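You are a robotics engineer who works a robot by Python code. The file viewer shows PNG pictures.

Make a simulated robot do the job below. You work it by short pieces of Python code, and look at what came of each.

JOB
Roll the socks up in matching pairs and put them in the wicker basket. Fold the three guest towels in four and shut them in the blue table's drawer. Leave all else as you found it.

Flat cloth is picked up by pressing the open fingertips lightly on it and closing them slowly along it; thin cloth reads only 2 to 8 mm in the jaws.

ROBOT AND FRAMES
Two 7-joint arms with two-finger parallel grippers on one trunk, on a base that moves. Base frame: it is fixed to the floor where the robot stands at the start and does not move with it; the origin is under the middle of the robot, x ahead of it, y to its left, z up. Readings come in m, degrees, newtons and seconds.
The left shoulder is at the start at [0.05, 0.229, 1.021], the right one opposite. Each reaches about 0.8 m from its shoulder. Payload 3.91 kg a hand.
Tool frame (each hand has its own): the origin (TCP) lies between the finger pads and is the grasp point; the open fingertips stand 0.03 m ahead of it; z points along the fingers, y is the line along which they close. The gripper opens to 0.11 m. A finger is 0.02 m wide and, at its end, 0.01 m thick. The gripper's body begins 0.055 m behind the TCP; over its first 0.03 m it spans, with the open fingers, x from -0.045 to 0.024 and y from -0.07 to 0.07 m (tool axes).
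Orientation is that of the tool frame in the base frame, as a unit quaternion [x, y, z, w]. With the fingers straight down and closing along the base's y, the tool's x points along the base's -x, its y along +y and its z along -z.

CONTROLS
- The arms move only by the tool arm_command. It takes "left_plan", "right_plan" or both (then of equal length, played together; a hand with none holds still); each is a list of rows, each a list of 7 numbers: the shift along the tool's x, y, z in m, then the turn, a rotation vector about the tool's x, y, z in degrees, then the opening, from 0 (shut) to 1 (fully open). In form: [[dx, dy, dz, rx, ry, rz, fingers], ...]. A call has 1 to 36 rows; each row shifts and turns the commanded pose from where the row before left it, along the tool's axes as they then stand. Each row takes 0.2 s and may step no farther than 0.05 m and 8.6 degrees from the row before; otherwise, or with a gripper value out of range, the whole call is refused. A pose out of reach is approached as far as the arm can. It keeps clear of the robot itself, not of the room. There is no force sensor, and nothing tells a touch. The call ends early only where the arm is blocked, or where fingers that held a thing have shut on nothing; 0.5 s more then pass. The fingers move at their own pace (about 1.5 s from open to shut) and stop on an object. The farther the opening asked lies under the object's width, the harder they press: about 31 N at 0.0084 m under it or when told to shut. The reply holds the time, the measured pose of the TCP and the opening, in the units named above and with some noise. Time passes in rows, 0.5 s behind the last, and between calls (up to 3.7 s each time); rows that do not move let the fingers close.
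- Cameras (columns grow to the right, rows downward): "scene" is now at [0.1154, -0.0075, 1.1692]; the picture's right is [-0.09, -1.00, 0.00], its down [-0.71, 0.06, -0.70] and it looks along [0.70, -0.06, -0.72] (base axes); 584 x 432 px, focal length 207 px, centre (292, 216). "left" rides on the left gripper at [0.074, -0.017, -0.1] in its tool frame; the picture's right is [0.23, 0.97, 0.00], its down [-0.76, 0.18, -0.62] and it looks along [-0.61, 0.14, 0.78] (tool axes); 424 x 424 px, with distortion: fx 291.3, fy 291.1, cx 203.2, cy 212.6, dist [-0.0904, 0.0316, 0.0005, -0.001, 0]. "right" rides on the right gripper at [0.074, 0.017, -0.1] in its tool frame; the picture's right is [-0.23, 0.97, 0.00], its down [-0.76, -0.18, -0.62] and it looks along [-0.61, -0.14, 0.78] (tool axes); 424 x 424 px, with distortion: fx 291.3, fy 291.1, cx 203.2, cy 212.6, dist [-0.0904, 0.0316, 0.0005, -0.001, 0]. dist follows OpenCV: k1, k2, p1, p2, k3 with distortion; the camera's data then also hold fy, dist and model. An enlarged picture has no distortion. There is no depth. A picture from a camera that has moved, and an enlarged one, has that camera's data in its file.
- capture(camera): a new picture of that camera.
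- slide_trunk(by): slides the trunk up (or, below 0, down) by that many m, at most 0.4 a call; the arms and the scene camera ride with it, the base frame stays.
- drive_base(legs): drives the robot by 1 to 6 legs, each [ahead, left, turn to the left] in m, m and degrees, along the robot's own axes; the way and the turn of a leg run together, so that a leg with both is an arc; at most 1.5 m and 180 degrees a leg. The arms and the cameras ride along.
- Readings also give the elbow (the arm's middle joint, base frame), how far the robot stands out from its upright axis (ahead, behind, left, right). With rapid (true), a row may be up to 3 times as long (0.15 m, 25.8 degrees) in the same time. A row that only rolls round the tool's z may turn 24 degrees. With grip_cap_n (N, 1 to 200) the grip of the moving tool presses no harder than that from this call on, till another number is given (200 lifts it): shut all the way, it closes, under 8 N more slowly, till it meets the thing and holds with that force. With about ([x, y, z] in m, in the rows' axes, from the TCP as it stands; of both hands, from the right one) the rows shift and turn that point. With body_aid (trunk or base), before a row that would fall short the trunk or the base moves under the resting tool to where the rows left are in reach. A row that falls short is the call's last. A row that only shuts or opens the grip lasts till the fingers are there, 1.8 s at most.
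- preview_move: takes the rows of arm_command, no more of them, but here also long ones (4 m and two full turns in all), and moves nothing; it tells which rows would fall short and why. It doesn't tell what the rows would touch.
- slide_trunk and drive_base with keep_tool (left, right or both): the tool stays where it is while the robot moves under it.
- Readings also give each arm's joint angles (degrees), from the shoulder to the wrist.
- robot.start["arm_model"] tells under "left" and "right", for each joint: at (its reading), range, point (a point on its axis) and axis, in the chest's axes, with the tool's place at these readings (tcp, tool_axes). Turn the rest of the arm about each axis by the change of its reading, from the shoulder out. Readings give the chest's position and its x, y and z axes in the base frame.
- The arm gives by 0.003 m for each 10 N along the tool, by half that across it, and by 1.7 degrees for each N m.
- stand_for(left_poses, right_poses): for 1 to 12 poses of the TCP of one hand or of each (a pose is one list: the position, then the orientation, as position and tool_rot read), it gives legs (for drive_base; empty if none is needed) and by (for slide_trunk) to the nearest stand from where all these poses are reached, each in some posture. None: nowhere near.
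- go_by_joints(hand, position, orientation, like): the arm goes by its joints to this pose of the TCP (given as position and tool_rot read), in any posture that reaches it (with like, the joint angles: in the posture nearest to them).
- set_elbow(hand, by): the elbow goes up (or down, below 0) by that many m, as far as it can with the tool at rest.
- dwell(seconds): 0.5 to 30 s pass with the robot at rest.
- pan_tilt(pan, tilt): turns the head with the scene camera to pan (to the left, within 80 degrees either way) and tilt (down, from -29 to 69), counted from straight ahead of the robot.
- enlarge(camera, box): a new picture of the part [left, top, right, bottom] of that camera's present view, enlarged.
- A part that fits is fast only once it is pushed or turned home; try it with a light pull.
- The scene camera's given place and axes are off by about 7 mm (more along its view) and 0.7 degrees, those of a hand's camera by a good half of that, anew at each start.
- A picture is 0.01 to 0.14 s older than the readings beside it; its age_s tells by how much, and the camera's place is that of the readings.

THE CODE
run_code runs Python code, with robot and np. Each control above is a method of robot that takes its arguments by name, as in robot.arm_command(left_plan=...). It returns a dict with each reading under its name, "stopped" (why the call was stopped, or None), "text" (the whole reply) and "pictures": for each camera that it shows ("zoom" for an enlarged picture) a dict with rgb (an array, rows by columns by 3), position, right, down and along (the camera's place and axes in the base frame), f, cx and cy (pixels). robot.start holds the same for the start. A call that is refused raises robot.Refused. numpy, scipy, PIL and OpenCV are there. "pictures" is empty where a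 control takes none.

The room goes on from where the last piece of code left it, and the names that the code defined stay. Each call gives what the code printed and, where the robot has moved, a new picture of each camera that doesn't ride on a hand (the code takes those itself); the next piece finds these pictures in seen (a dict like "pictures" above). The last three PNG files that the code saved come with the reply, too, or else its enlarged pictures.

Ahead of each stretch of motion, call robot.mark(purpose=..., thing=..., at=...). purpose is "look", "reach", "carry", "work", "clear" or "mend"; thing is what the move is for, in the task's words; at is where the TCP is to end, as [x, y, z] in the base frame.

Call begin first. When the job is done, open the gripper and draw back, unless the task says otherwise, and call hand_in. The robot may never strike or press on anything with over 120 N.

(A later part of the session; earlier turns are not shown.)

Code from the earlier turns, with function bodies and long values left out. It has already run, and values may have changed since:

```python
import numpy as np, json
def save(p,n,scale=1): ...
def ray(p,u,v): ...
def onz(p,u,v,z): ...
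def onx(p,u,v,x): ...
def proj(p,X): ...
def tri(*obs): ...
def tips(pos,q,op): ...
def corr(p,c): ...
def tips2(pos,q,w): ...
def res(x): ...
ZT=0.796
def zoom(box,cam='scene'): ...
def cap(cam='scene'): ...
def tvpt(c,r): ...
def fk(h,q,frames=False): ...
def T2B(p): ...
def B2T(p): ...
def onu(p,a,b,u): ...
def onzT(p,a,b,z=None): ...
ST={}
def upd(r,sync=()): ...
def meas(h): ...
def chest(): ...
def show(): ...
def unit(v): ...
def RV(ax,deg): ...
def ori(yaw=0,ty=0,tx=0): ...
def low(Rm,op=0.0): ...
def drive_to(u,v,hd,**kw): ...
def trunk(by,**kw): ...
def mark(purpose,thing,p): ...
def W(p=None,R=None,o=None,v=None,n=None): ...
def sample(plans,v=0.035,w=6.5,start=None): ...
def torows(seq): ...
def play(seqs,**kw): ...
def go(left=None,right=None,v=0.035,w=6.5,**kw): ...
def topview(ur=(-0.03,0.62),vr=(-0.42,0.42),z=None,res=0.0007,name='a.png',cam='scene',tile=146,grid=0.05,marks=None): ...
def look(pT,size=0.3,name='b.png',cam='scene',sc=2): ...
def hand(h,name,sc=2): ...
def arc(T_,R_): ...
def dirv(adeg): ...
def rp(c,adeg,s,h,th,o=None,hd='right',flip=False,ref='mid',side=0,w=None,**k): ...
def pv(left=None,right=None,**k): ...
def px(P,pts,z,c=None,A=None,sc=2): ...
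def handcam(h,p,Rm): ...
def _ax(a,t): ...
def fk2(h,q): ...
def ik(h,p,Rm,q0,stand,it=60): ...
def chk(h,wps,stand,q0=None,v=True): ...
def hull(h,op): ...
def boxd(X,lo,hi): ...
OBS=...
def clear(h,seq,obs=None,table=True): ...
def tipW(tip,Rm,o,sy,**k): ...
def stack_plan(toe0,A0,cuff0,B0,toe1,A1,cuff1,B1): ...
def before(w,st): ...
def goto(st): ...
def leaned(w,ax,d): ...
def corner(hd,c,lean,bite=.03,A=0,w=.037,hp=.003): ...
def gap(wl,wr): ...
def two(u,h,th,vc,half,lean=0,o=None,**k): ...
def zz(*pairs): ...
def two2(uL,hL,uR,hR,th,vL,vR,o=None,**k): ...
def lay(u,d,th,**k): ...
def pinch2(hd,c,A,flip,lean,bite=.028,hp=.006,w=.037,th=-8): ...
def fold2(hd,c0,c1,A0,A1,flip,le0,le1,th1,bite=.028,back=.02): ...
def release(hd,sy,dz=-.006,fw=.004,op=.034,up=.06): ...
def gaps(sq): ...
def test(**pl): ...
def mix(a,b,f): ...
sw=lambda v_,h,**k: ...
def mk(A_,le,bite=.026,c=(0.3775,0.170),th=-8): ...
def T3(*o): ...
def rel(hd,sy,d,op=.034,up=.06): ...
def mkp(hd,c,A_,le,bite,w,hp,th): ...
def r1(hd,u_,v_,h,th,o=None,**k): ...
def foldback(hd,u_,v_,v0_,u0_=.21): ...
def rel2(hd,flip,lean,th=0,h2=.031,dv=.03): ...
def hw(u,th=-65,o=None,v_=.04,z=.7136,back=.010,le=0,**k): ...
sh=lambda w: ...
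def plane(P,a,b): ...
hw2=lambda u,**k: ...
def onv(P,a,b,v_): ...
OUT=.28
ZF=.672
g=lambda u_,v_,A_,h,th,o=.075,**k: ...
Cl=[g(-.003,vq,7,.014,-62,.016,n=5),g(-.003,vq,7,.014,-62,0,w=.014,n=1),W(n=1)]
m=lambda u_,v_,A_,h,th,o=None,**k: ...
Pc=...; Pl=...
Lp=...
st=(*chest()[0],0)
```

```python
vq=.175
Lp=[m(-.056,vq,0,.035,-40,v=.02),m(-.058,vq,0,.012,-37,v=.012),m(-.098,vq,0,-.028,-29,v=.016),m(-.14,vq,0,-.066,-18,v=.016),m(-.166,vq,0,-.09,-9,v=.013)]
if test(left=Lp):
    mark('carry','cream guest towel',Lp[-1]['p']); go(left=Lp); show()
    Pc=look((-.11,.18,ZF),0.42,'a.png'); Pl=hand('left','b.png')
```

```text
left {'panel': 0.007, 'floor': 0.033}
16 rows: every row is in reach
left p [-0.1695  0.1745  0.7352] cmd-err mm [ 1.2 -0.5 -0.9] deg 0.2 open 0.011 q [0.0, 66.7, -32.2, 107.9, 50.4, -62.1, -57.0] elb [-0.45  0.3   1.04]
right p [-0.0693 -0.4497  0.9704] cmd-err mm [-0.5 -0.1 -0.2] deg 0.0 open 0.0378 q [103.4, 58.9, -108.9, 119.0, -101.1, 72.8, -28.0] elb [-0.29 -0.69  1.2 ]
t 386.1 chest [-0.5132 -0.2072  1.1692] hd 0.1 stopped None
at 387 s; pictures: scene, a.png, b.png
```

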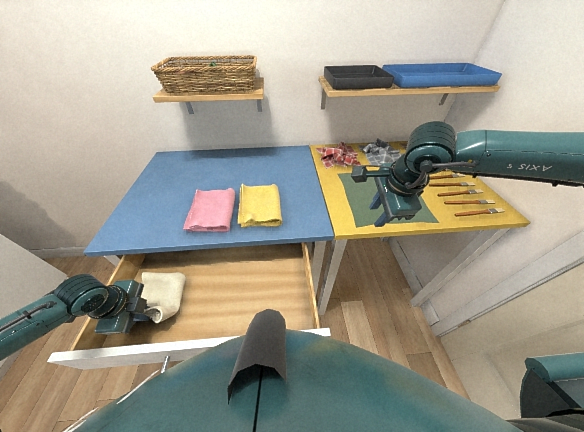

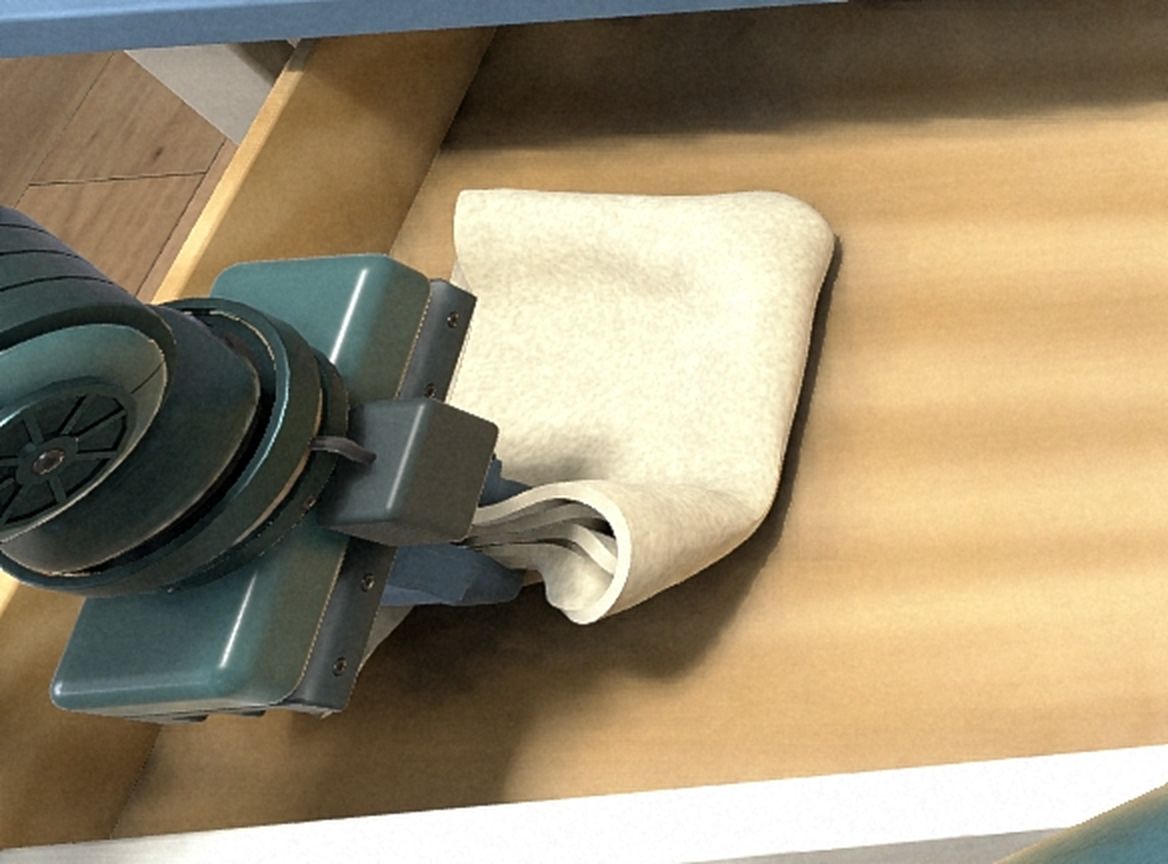

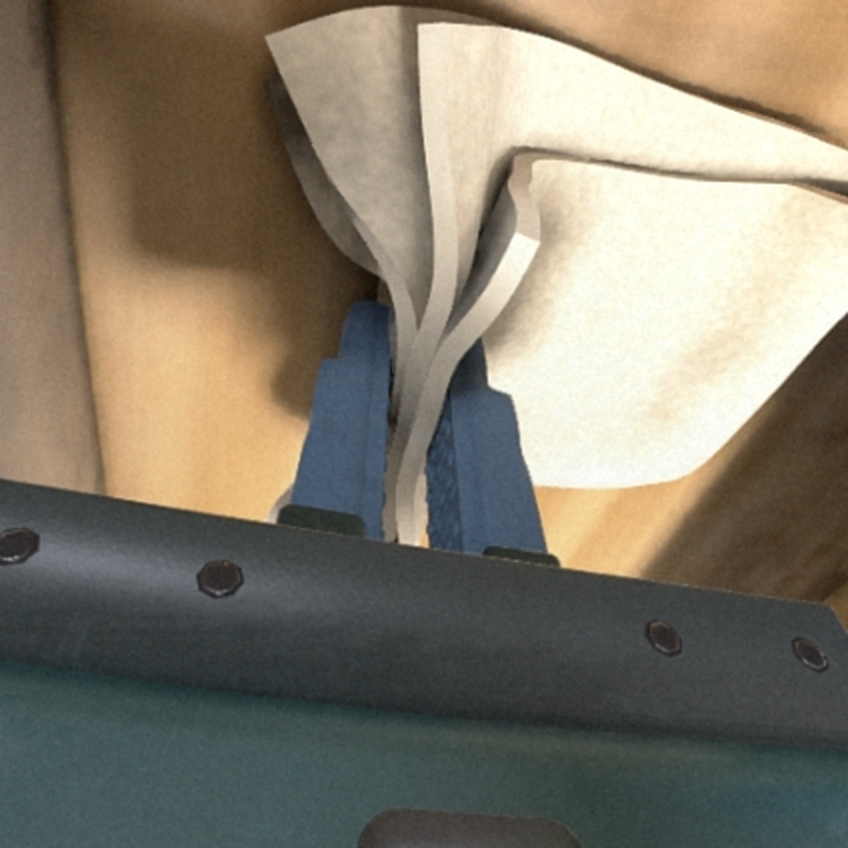

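```python
pk=np.array([0.097,0.023])
Lp=[g(-.166,vq,0,-.087,-3,.06,n=4),g(-.18,vq,0,-.078,-2,.06,v=.012),g(-.175,vq-.01,0,-.02,-3,.065),g(-.03,.09,0,.07,-8,.075),g(pk[0],pk[1],-2,.05,-9,.075)]
if test(left=Lp):
    mark('clear','cream guest towel',Lp[2]['p']); go(left=Lp,v=.04); show()
    Pc=look((-.11,.18,ZF),0.42,'a.png'); Pl=hand('left','b.png'); Pp=look((.12,.02,ZT),0.3,'c.png')
```

```text
left {'panel': -0.005, 'top': 0.037, 'floor': 0.032}
18 rows: every row is in reach
left p [0.0561 0.0235 0.8695] cmd-err mm [ 0.8 -1.  -0.8] deg 0.4 open 0.0748 q [51.4, 28.6, -44.6, 76.7, 46.9, -94.5, -62.6] elb [-0.24  0.16  1.01]
right p [-0.0694 -0.4495  0.9704] cmd-err mm [-0.6 -0.  -0.2] deg 0.0 open 0.0378 q [103.4, 58.9, -108.9, 119.0, -101.1, 72.8, -27.9] elb [-0.29 -0.69  1.2 ]
t 392.9 chest [-0.5131 -0.2071  1.1692] hd 0.1 stopped None
at 393 s; pictures: scene, a.png, b.png, c.png
```

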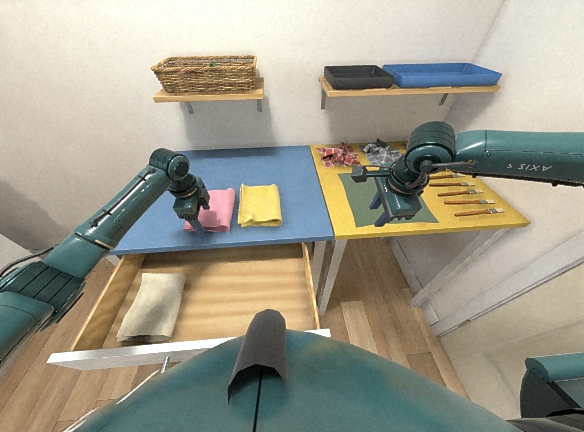

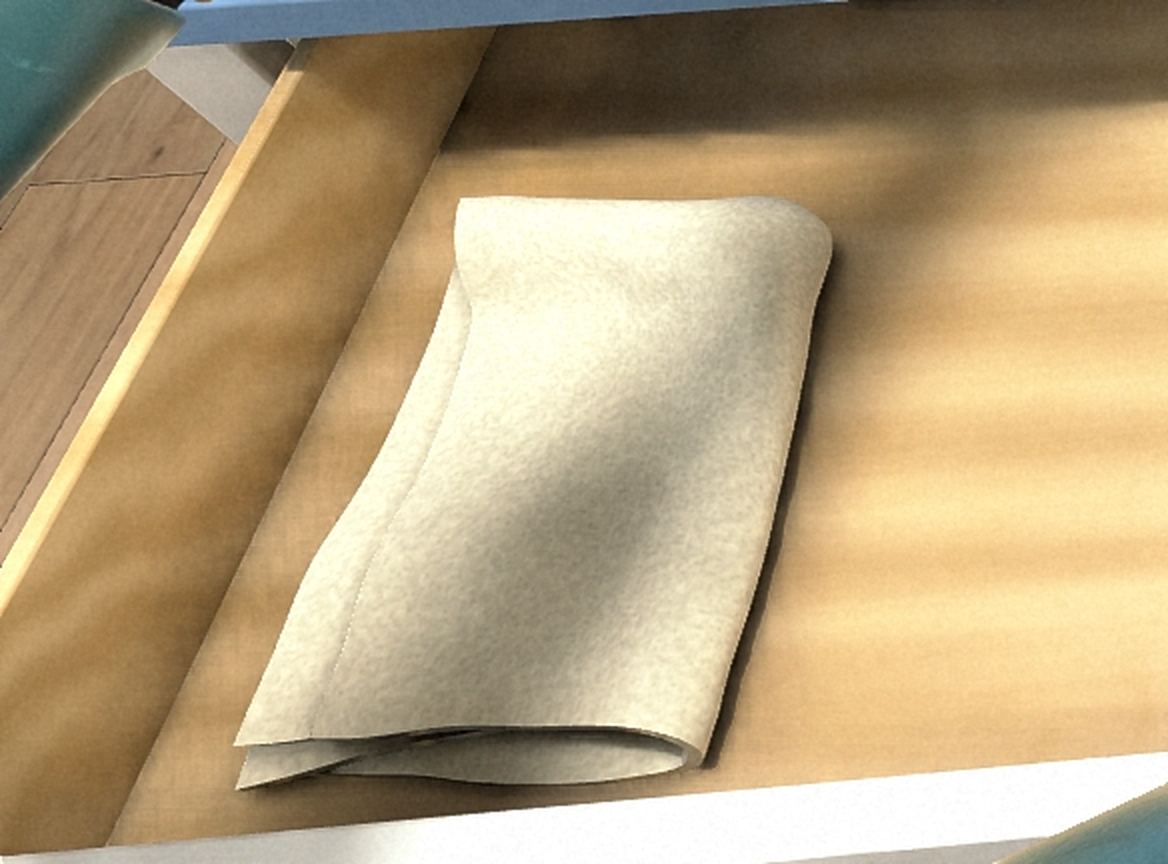

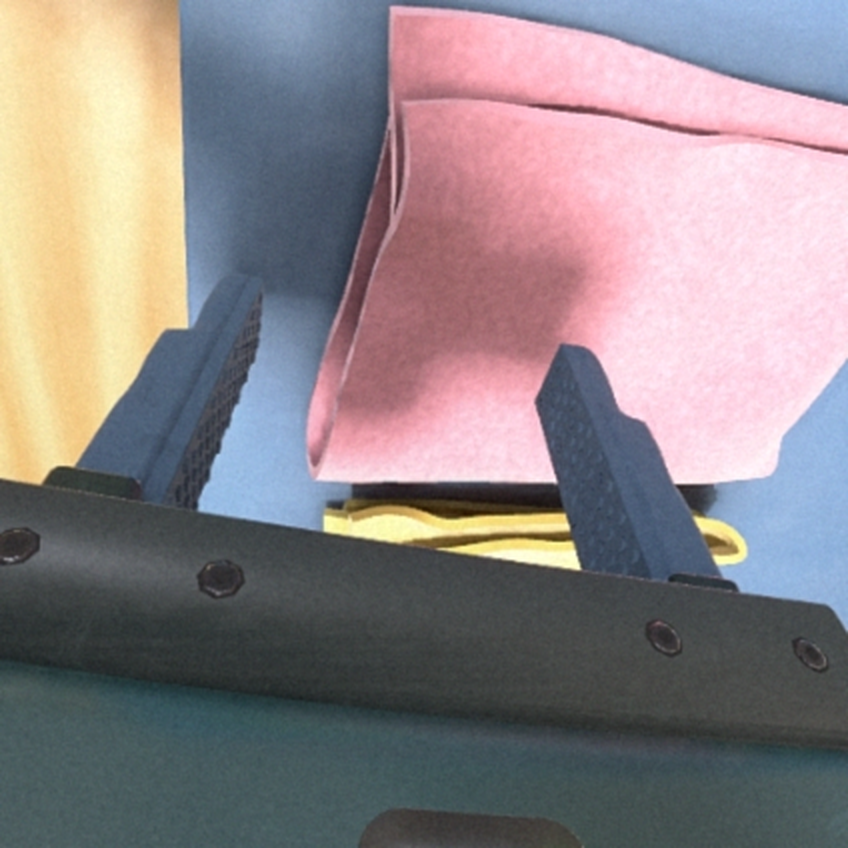

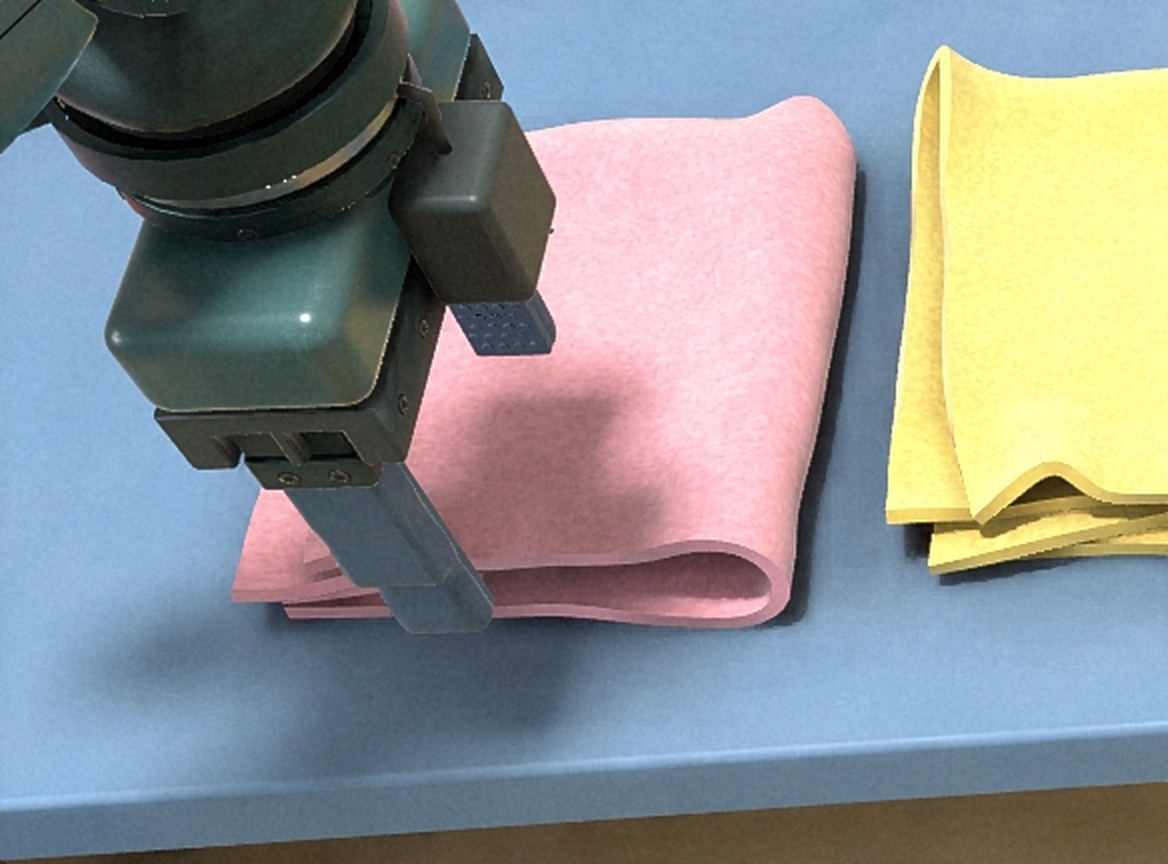

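```python
px(Pc,[(700,762),(830,240),(770,198),(460,198),(236,745),(238,788)],ZF+.015)
px(Pc,[(1100,760),(300,833)],.773)
px(Pp,[(290,612),(520,612),(750,620)],ZT+.003); px(Pp,[(232,597),(520,562),(790,590)],ZT+.016)
Z=look((-.04,.2,ZF+.01),0.2,'a.png')
```

```text
(700, 762) [-0.225  0.097  0.687] 
(830, 240) [-0.049  0.105  0.687] 
(770, 198) [-0.029  0.133  0.687] 
(460, 198) [-0.02   0.252  0.687] 
(236, 745) [-0.208  0.244  0.687] 
(238, 788) [-0.221  0.238  0.687] 
(1100, 760) [-0.256 -0.053  0.773] 
(300, 833) [-0.257  0.154  0.773] 
(290, 612) [0.055 0.085 0.799] 
(520, 612) [0.05  0.023 0.799] 
(750, 620) [ 0.042 -0.038  0.799] 
(232, 597) [0.05  0.094 0.812] 
(520, 562) [0.056 0.021 0.812] 
(790, 590) [ 0.041 -0.052  0.812]
at 393 s; pictures: a.png
```

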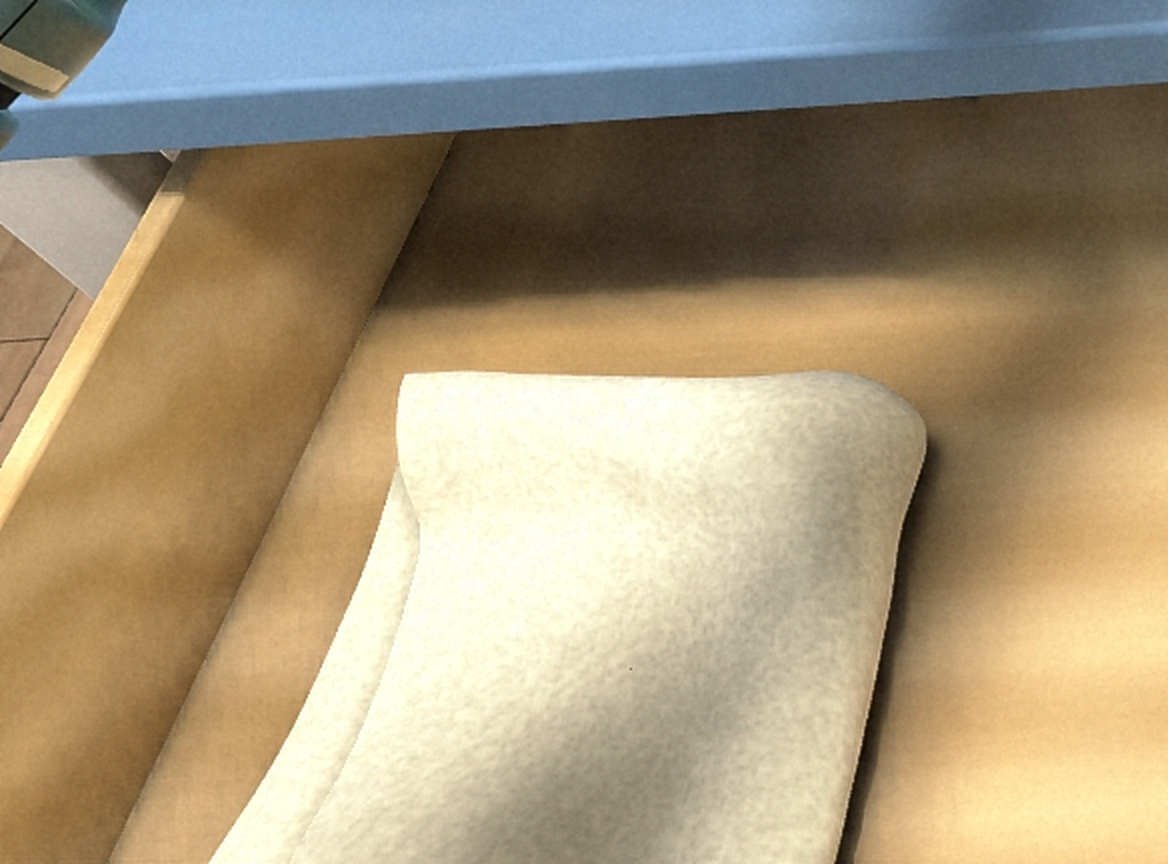

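```python
OBS['panel']=([.005-OUT,-.313,.663],[.023-OUT,.313,.774])
def slide(u0,vq,A0,A1=0):
    return [g(u0,vq,A0,.013,-7,v=.014),g(.068,vq,A0,.013,-8,v=.016),g(.035,vq,(A0+A1)/2,.013,-30,v=.016),g(.001,vq,A1,.013,-62,v=.016)]
def close(vq,A1=0): return [g(-.003,vq,A1,.014,-62,.016,n=5),g(-.003,vq,A1,.014,-62,0,w=.012,n=1),W(n=1)]
def carry(v0,v1):
    return [m(-.03,v0+(v1-v0)*.2,0,.06,-52,v=.025),m(-.072,v1,0,.13,-40,v=.025),m(-.072,v1,0,.075,-40,v=.022),m(-.056,v1,0,.036,-40,v=.016),m(-.064,v1,0,.014,-37,v=.012),m(-.10,v1,0,-.026,-29,v=.016),m(-.14,v1,0,-.065,-18,v=.016),m(-.164,v1,0,-.09,-9,v=.013)]
def letgo(v1): return [g(-.164,v1,0,-.087,-3,.055,n=4),g(-.174,v1,0,-.078,-2,.055,v=.012),g(-.165,v1,0,-.02,-3,.055)]
Lp=slide(.098,.022,-3,-1); Cl=close(.022,-1)
ok=test(left=Lp+Cl); ok2=test(left=Lp+Cl+carry(.022,0.)+letgo(0.))
if ok:
    mark('work','pink guest towel',Lp[-1]['p']); go(left=Lp); show()
    Pp=look((0.03,.02,ZT),0.3,'a.png'); Pl=hand('left','b.png')
```

```text
left {'top': 0.002}
21 rows: every row is in reach
left {'panel': 0.008, 'top': 0.003, 'floor': 0.032}
52 rows: every row is in reach
left p [-0.0425  0.022   0.7898] cmd-err mm [ 0.6 -0.8 -0.7] deg 0.4 open 0.0748 q [2.3, 40.9, -39.0, 109.4, -23.7, -44.5, -21.0] elb [-0.44  0.22  0.93]
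right p [-0.0694 -0.4497  0.9704] cmd-err mm [-0.6 -0.2 -0.2] deg 0.0 open 0.0378 q [103.3, 58.9, -108.9, 119.0, -101.1, 72.8, -28.0] elb [-0.29 -0.69  1.2 ]
t 396.0 chest [-0.5133 -0.2073  1.1692] hd 0.1 stopped None
at 396 s; pictures: scene, a.png, b.png
```

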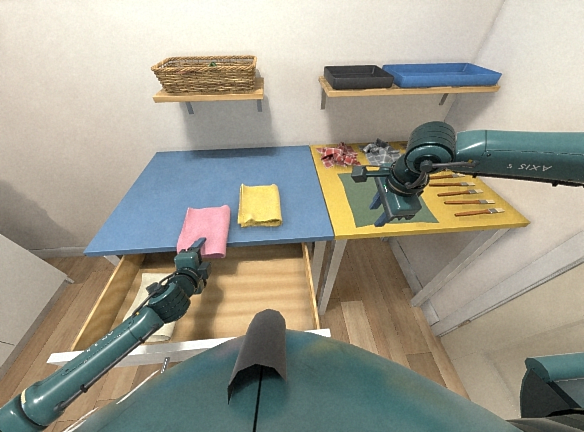

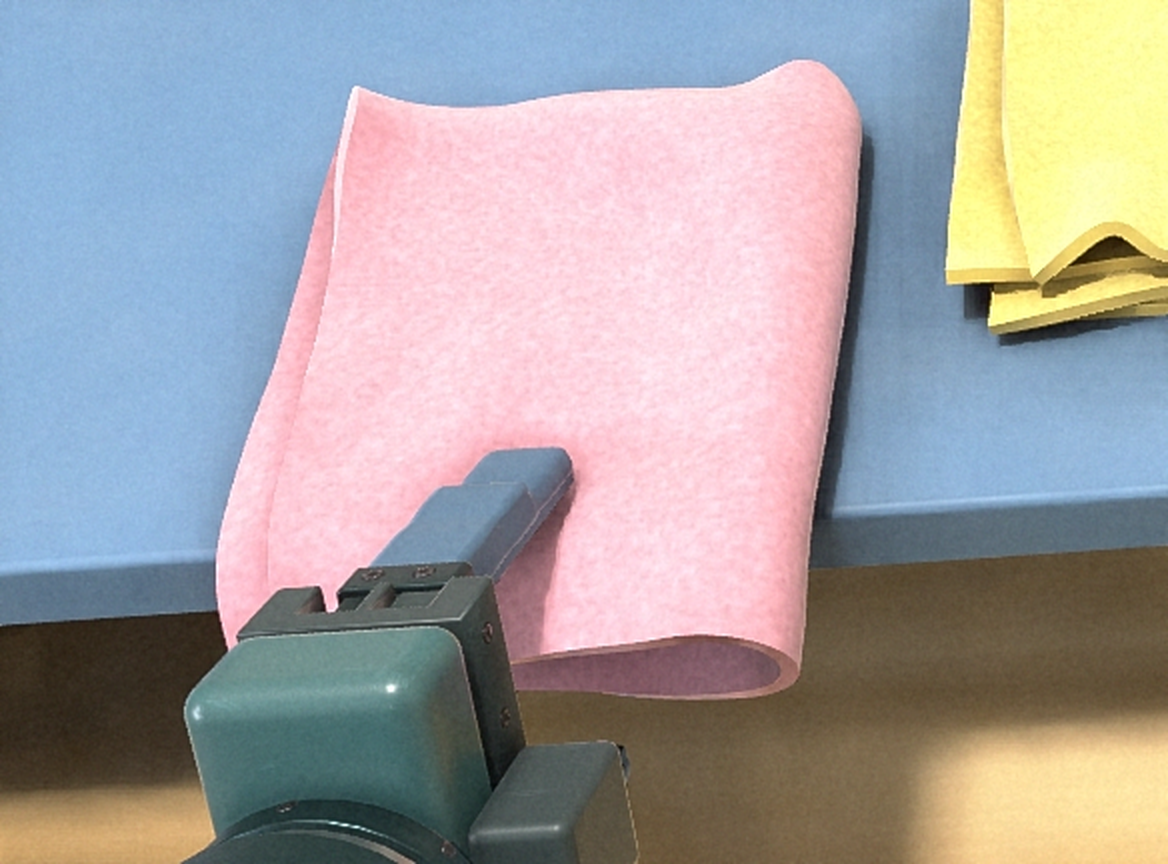

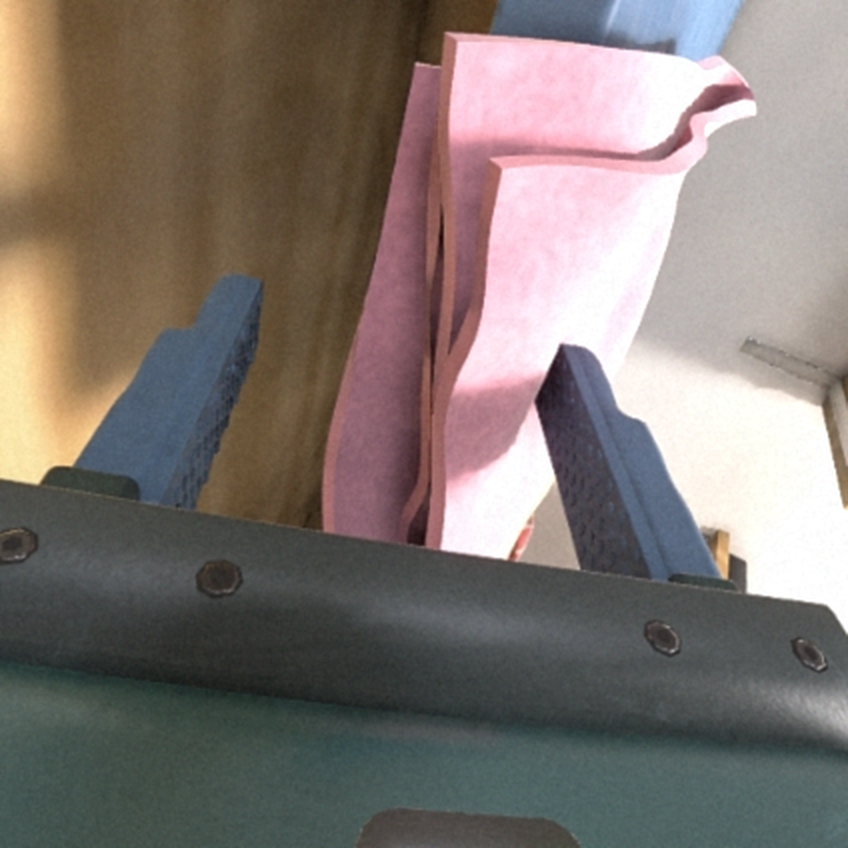

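```python
mark('reach','pink guest towel',Cl[1]['p']); go(left=Cl); print(ST['left_opening'])
Lp=carry(.022,-.002)
if .009<ST['left_opening']<.016 and test(left=Lp):
    mark('carry','pink guest towel',Lp[-1]['p']); go(left=Lp); show()
    Pp=look((-.11,.03,ZF),0.42,'a.png'); Pl=hand('left','b.png')
```

```text
0.0134
left {'panel': 0.01, 'top': 0.01, 'floor': 0.033}
23 rows: every row is in reach
left p [-0.1684 -0.0024  0.7357] cmd-err mm [ 0.3 -0.4 -0.4] deg 0.2 open 0.0121 q [11.3, 41.8, -45.5, 114.7, 29.8, -84.6, -40.3] elb [-0.4   0.22  0.94]
right p [-0.0693 -0.4497  0.9704] cmd-err mm [-0.5 -0.1 -0.2] deg 0.0 open 0.0378 q [103.3, 58.9, -108.9, 118.9, -101.2, 72.7, -27.9] elb [-0.29 -0.69  1.2 ]
t 403.0 chest [-0.5129 -0.207   1.17  ] hd 0.1 stopped None
at 403 s; pictures: scene, a.png, b.png
```

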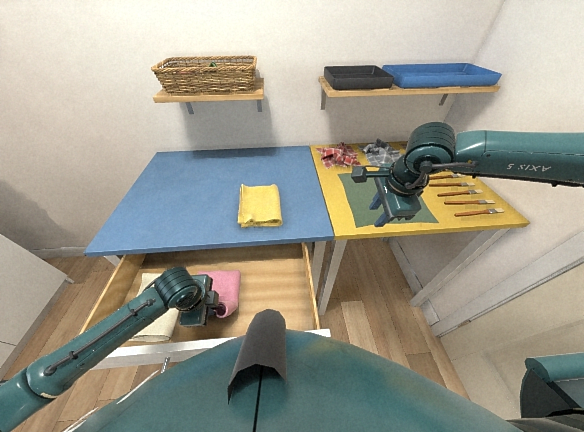

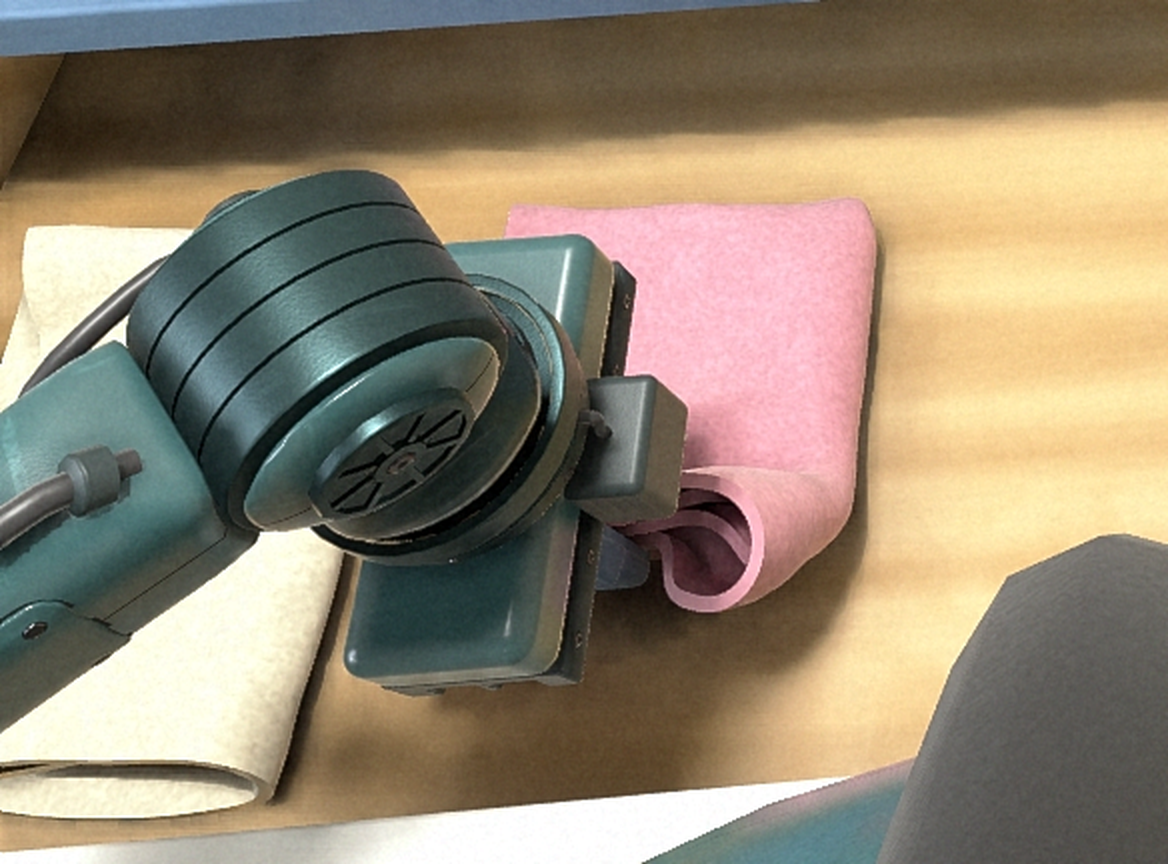

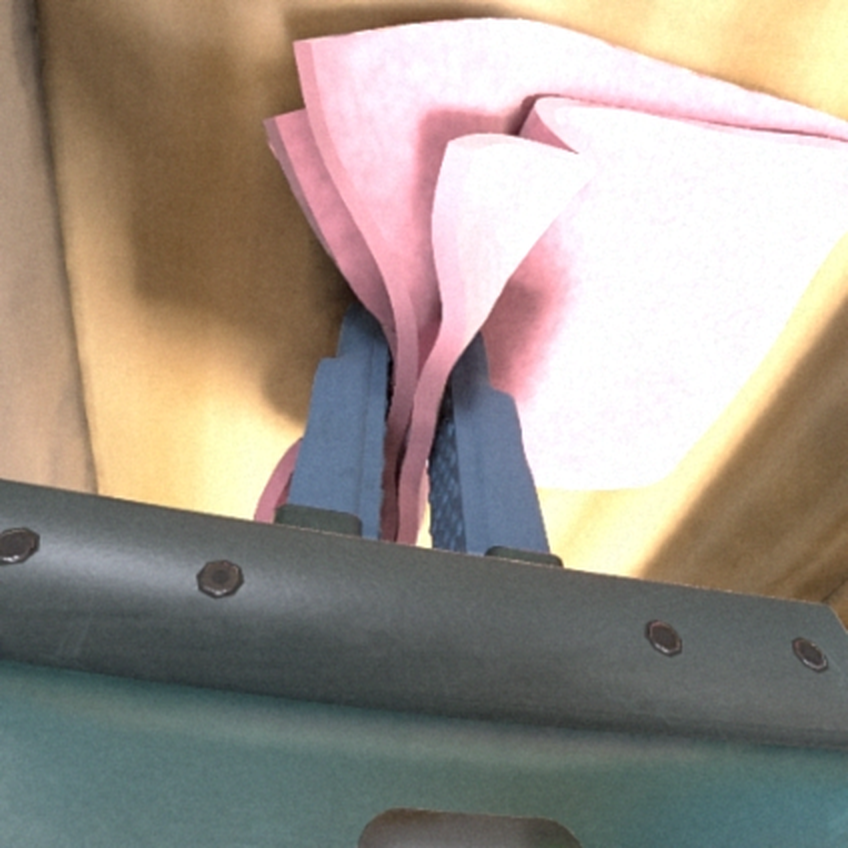

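```python
Lp=letgo(-.002); Lp[2]=g(-.165,-.012,0,-.02,-3,.058)
Lp+=[g(-.02,-.095,0,.07,-8,.075),g(.108,-.148,0,.05,-9,.075)]
if test(left=Lp):
    mark('clear','pink guest towel',Lp[2]['p']); go(left=Lp,v=.04); show()
    Pp=look((-.11,.03,ZF),0.42,'a.png'); Pl=hand('left','b.png'); Py=look((.12,-.15,ZT),0.3,'c.png')
```

```text
left {'panel': 0.008, 'top': 0.037, 'floor': 0.032}
17 rows: every row is in reach
left p [ 0.0663 -0.148   0.8696] cmd-err mm [ 0.  -0.  -0.7] deg 0.1 open 0.0755 q [62.0, 8.9, -61.2, 63.4, 48.1, -90.4, -45.2] elb [-0.19  0.05  1.03]
right p [-0.0693 -0.4496  0.9704] cmd-err mm [-0.5 -0.  -0.2] deg 0.0 open 0.0378 q [103.3, 58.9, -108.9, 119.0, -101.2, 72.7, -27.9] elb [-0.29 -0.69  1.2 ]
t 406.8 chest [-0.5129 -0.207   1.1699] hd 0.1 stopped None
at 407 s; pictures: scene, a.png, b.png, c.png
```

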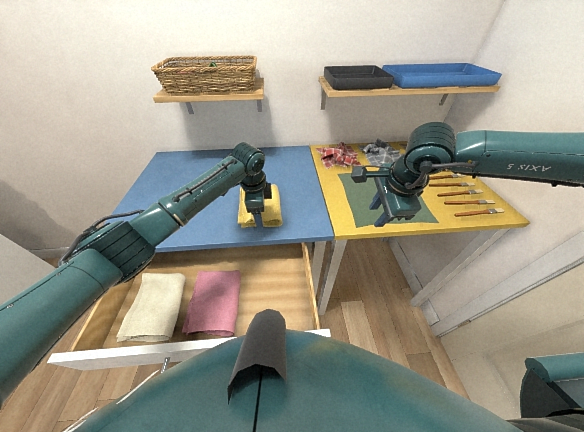

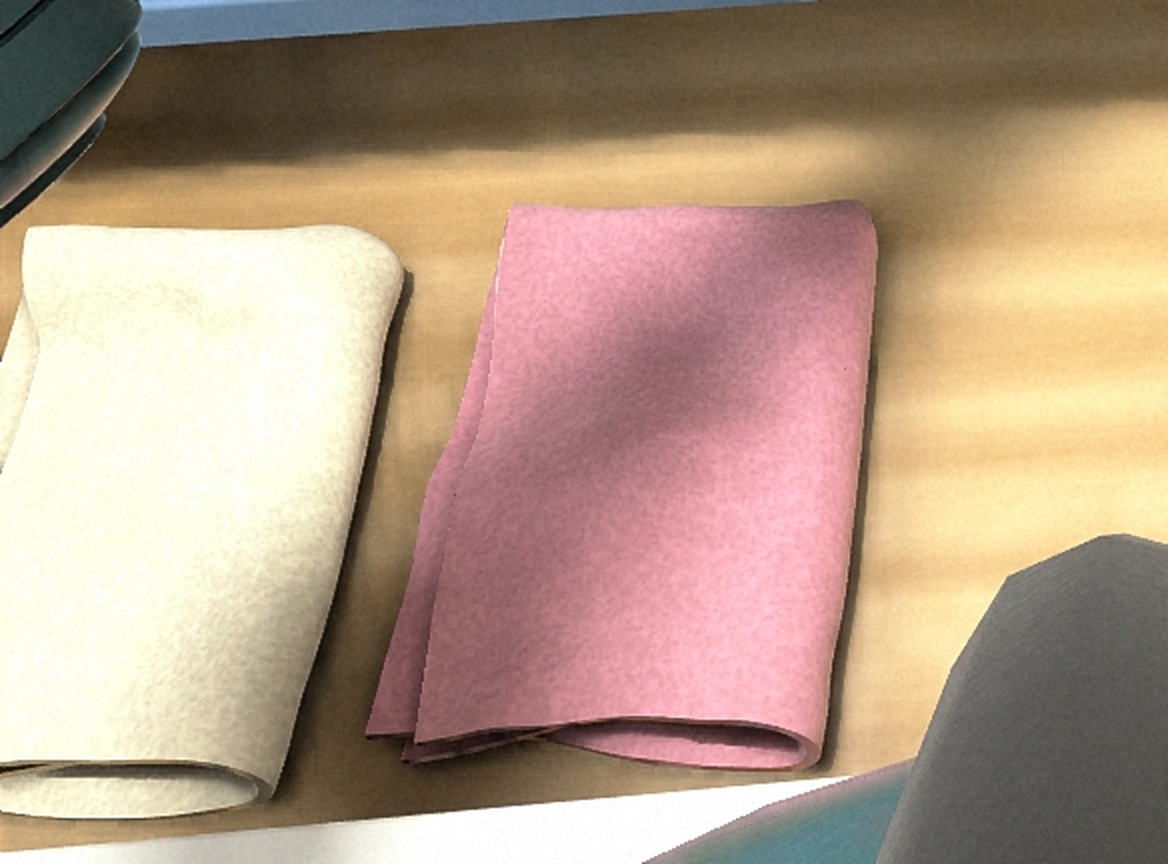

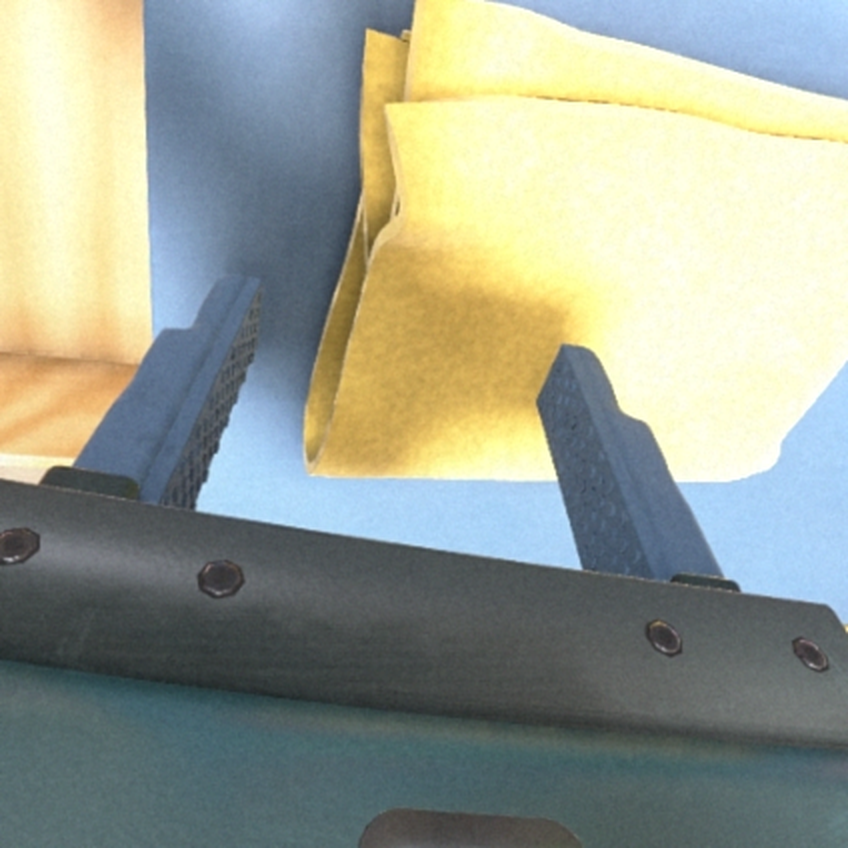

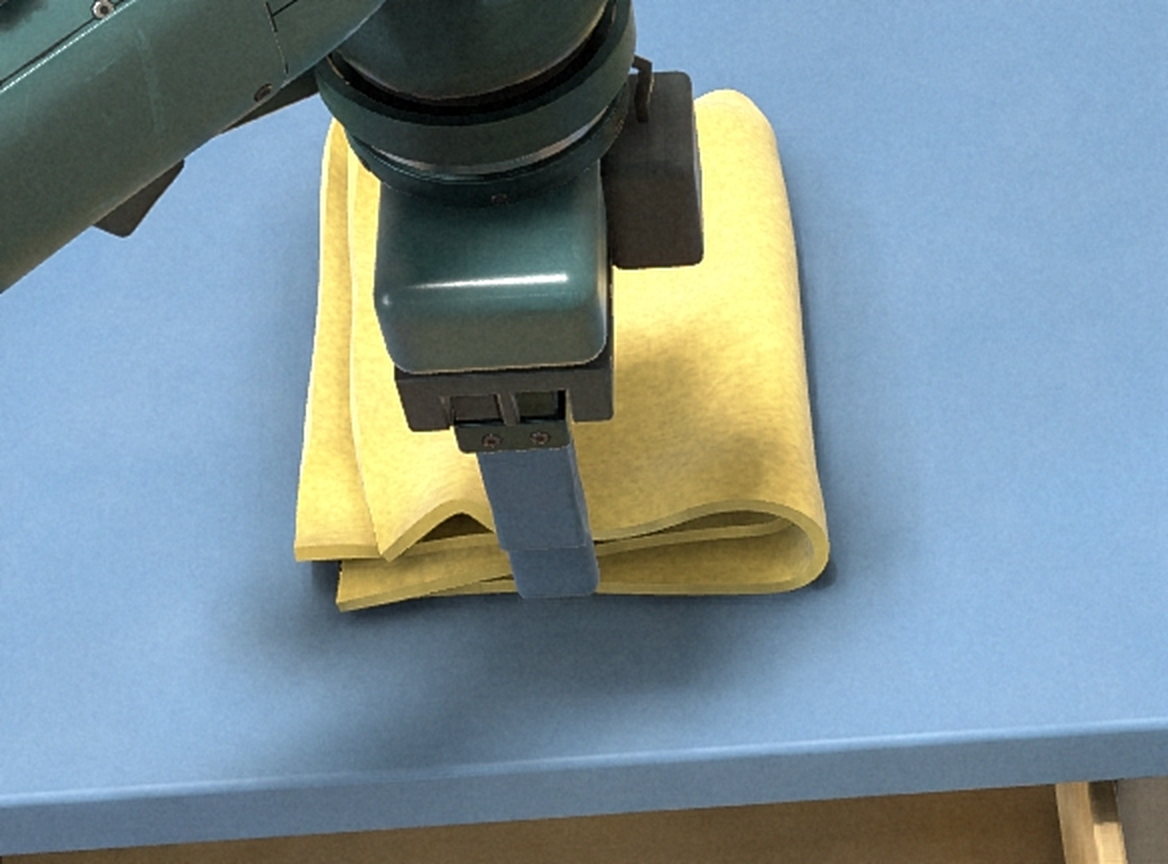

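```python
px(Py,[(340,605),(600,590),(780,588)],ZT+.003); px(Py,[(297,548),(600,530),(829,550)],ZT+.016); px(Pp,[(822,750),(875,240)],ZF+.015)
Lp=slide(.111,-.149,0,0); Cl=close(-.149,0)
ok=test(left=Lp+Cl+carry(-.149,-.175)+letgo(-.175))
if ok:
    mark('work','yellow guest towel',Lp[-1]['p']); go(left=Lp); show()
    Py=look((0.03,-.15,ZT),0.3,'a.png'); Pl=hand('left','b.png')
```

```text
(340, 605) [ 0.056 -0.085  0.799] 
(600, 590) [ 0.056 -0.156  0.799] 
(780, 588) [ 0.053 -0.205  0.799] 
(297, 548) [ 0.067 -0.075  0.812] 
(600, 530) [ 0.067 -0.157  0.812] 
(829, 550) [ 0.054 -0.219  0.812] 
(822, 750) [-0.226 -0.071  0.687] 
(875, 240) [-0.051 -0.072  0.687] 
left {'panel': 0.008, 'top': 0.002, 'floor': 0.032}
53 rows: every row is in reach
left p [-0.0427 -0.1499  0.7895] cmd-err mm [ 0.3 -0.9 -1. ] deg 0.2 open 0.0757 q [34.6, 24.7, -82.4, 100.2, -25.4, -73.7, -0.2] elb [-0.3   0.13  0.93]
right p [-0.0694 -0.4495  0.9705] cmd-err mm [-0.6 -0.  -0.1] deg 0.0 open 0.0378 q [103.3, 58.9, -108.9, 118.9, -101.2, 72.7, -27.9] elb [-0.29 -0.69  1.2 ]
t 410.3 chest [-0.513  -0.207   1.1699] hd 0.1 stopped None
at 410 s; pictures: scene, a.png, b.png
```

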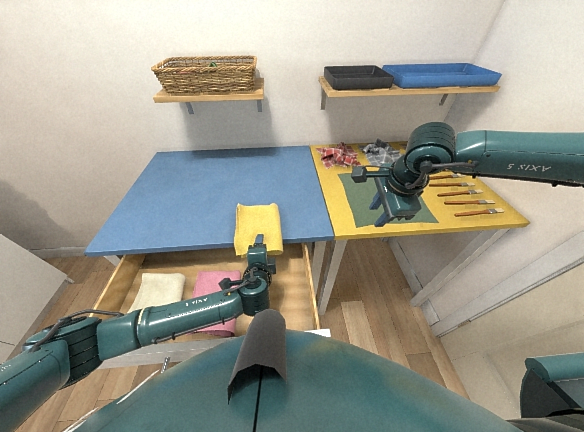

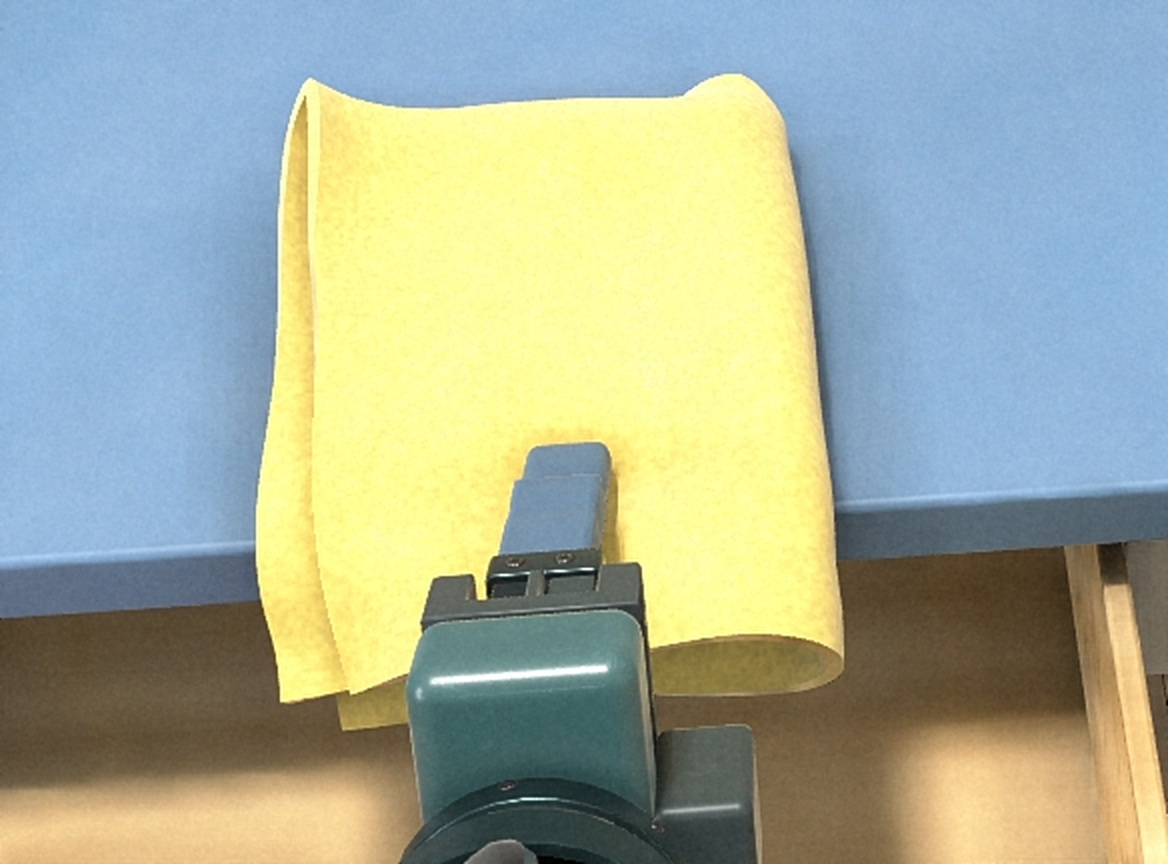

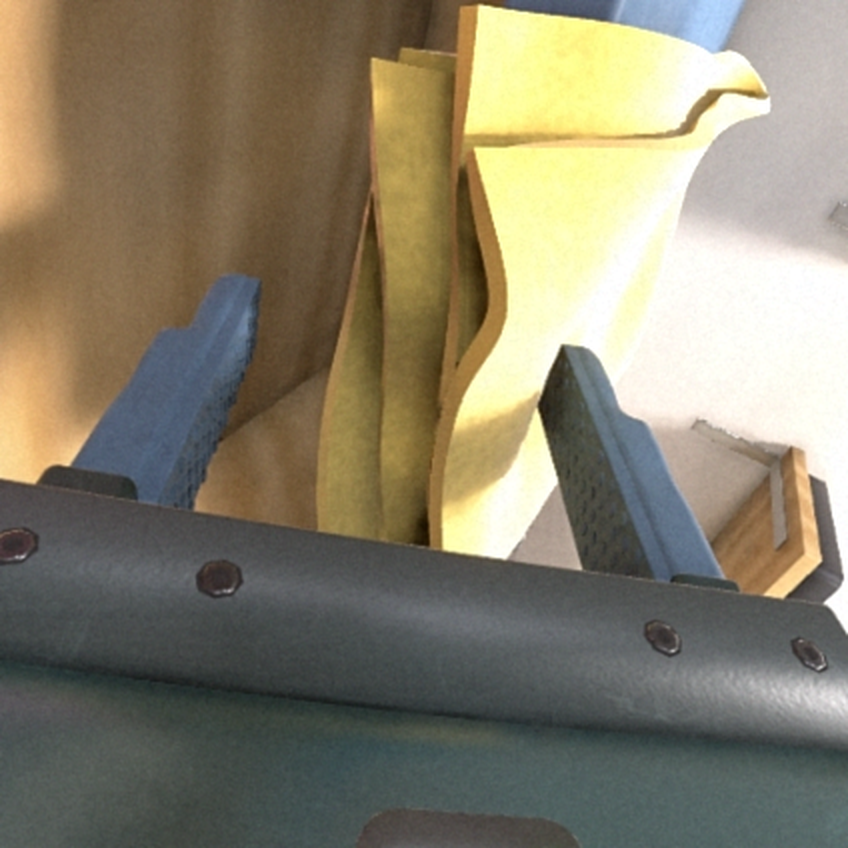

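```python
mark('reach','yellow guest towel',Cl[1]['p']); go(left=Cl); print(ST['left_opening'])
Lp=carry(-.149,-.175)
if .009<ST['left_opening']<.016 and test(left=Lp):
    mark('carry','yellow guest towel',Lp[-1]['p']); go(left=Lp); show()
    Py=look((-.11,-.15,ZF),0.42,'a.png'); Pl=hand('left','b.png'); Z=look((-.07,.18,ZF+.01),0.2,'c.png')
```

```text
0.0136
left {'panel': 0.01, 'top': 0.011, 'floor': 0.033}
23 rows: every row is in reach
left p [-0.1679 -0.1755  0.7359] cmd-err mm [ 0.8 -0.5 -0.2] deg 0.2 open 0.0125 q [30.7, 19.0, -71.2, 102.6, 26.5, -91.7, -19.0] elb [-0.31  0.1   0.92]
right p [-0.0693 -0.4497  0.9704] cmd-err mm [-0.5 -0.1 -0.2] deg 0.0 open 0.0378 q [103.2, 58.9, -108.9, 118.9, -101.3, 72.7, -27.9] elb [-0.29 -0.69  1.2 ]
t 417.2 chest [-0.5129 -0.207   1.1702] hd 0.1 stopped None
at 417 s; pictures: scene, a.png, b.png, c.png
```

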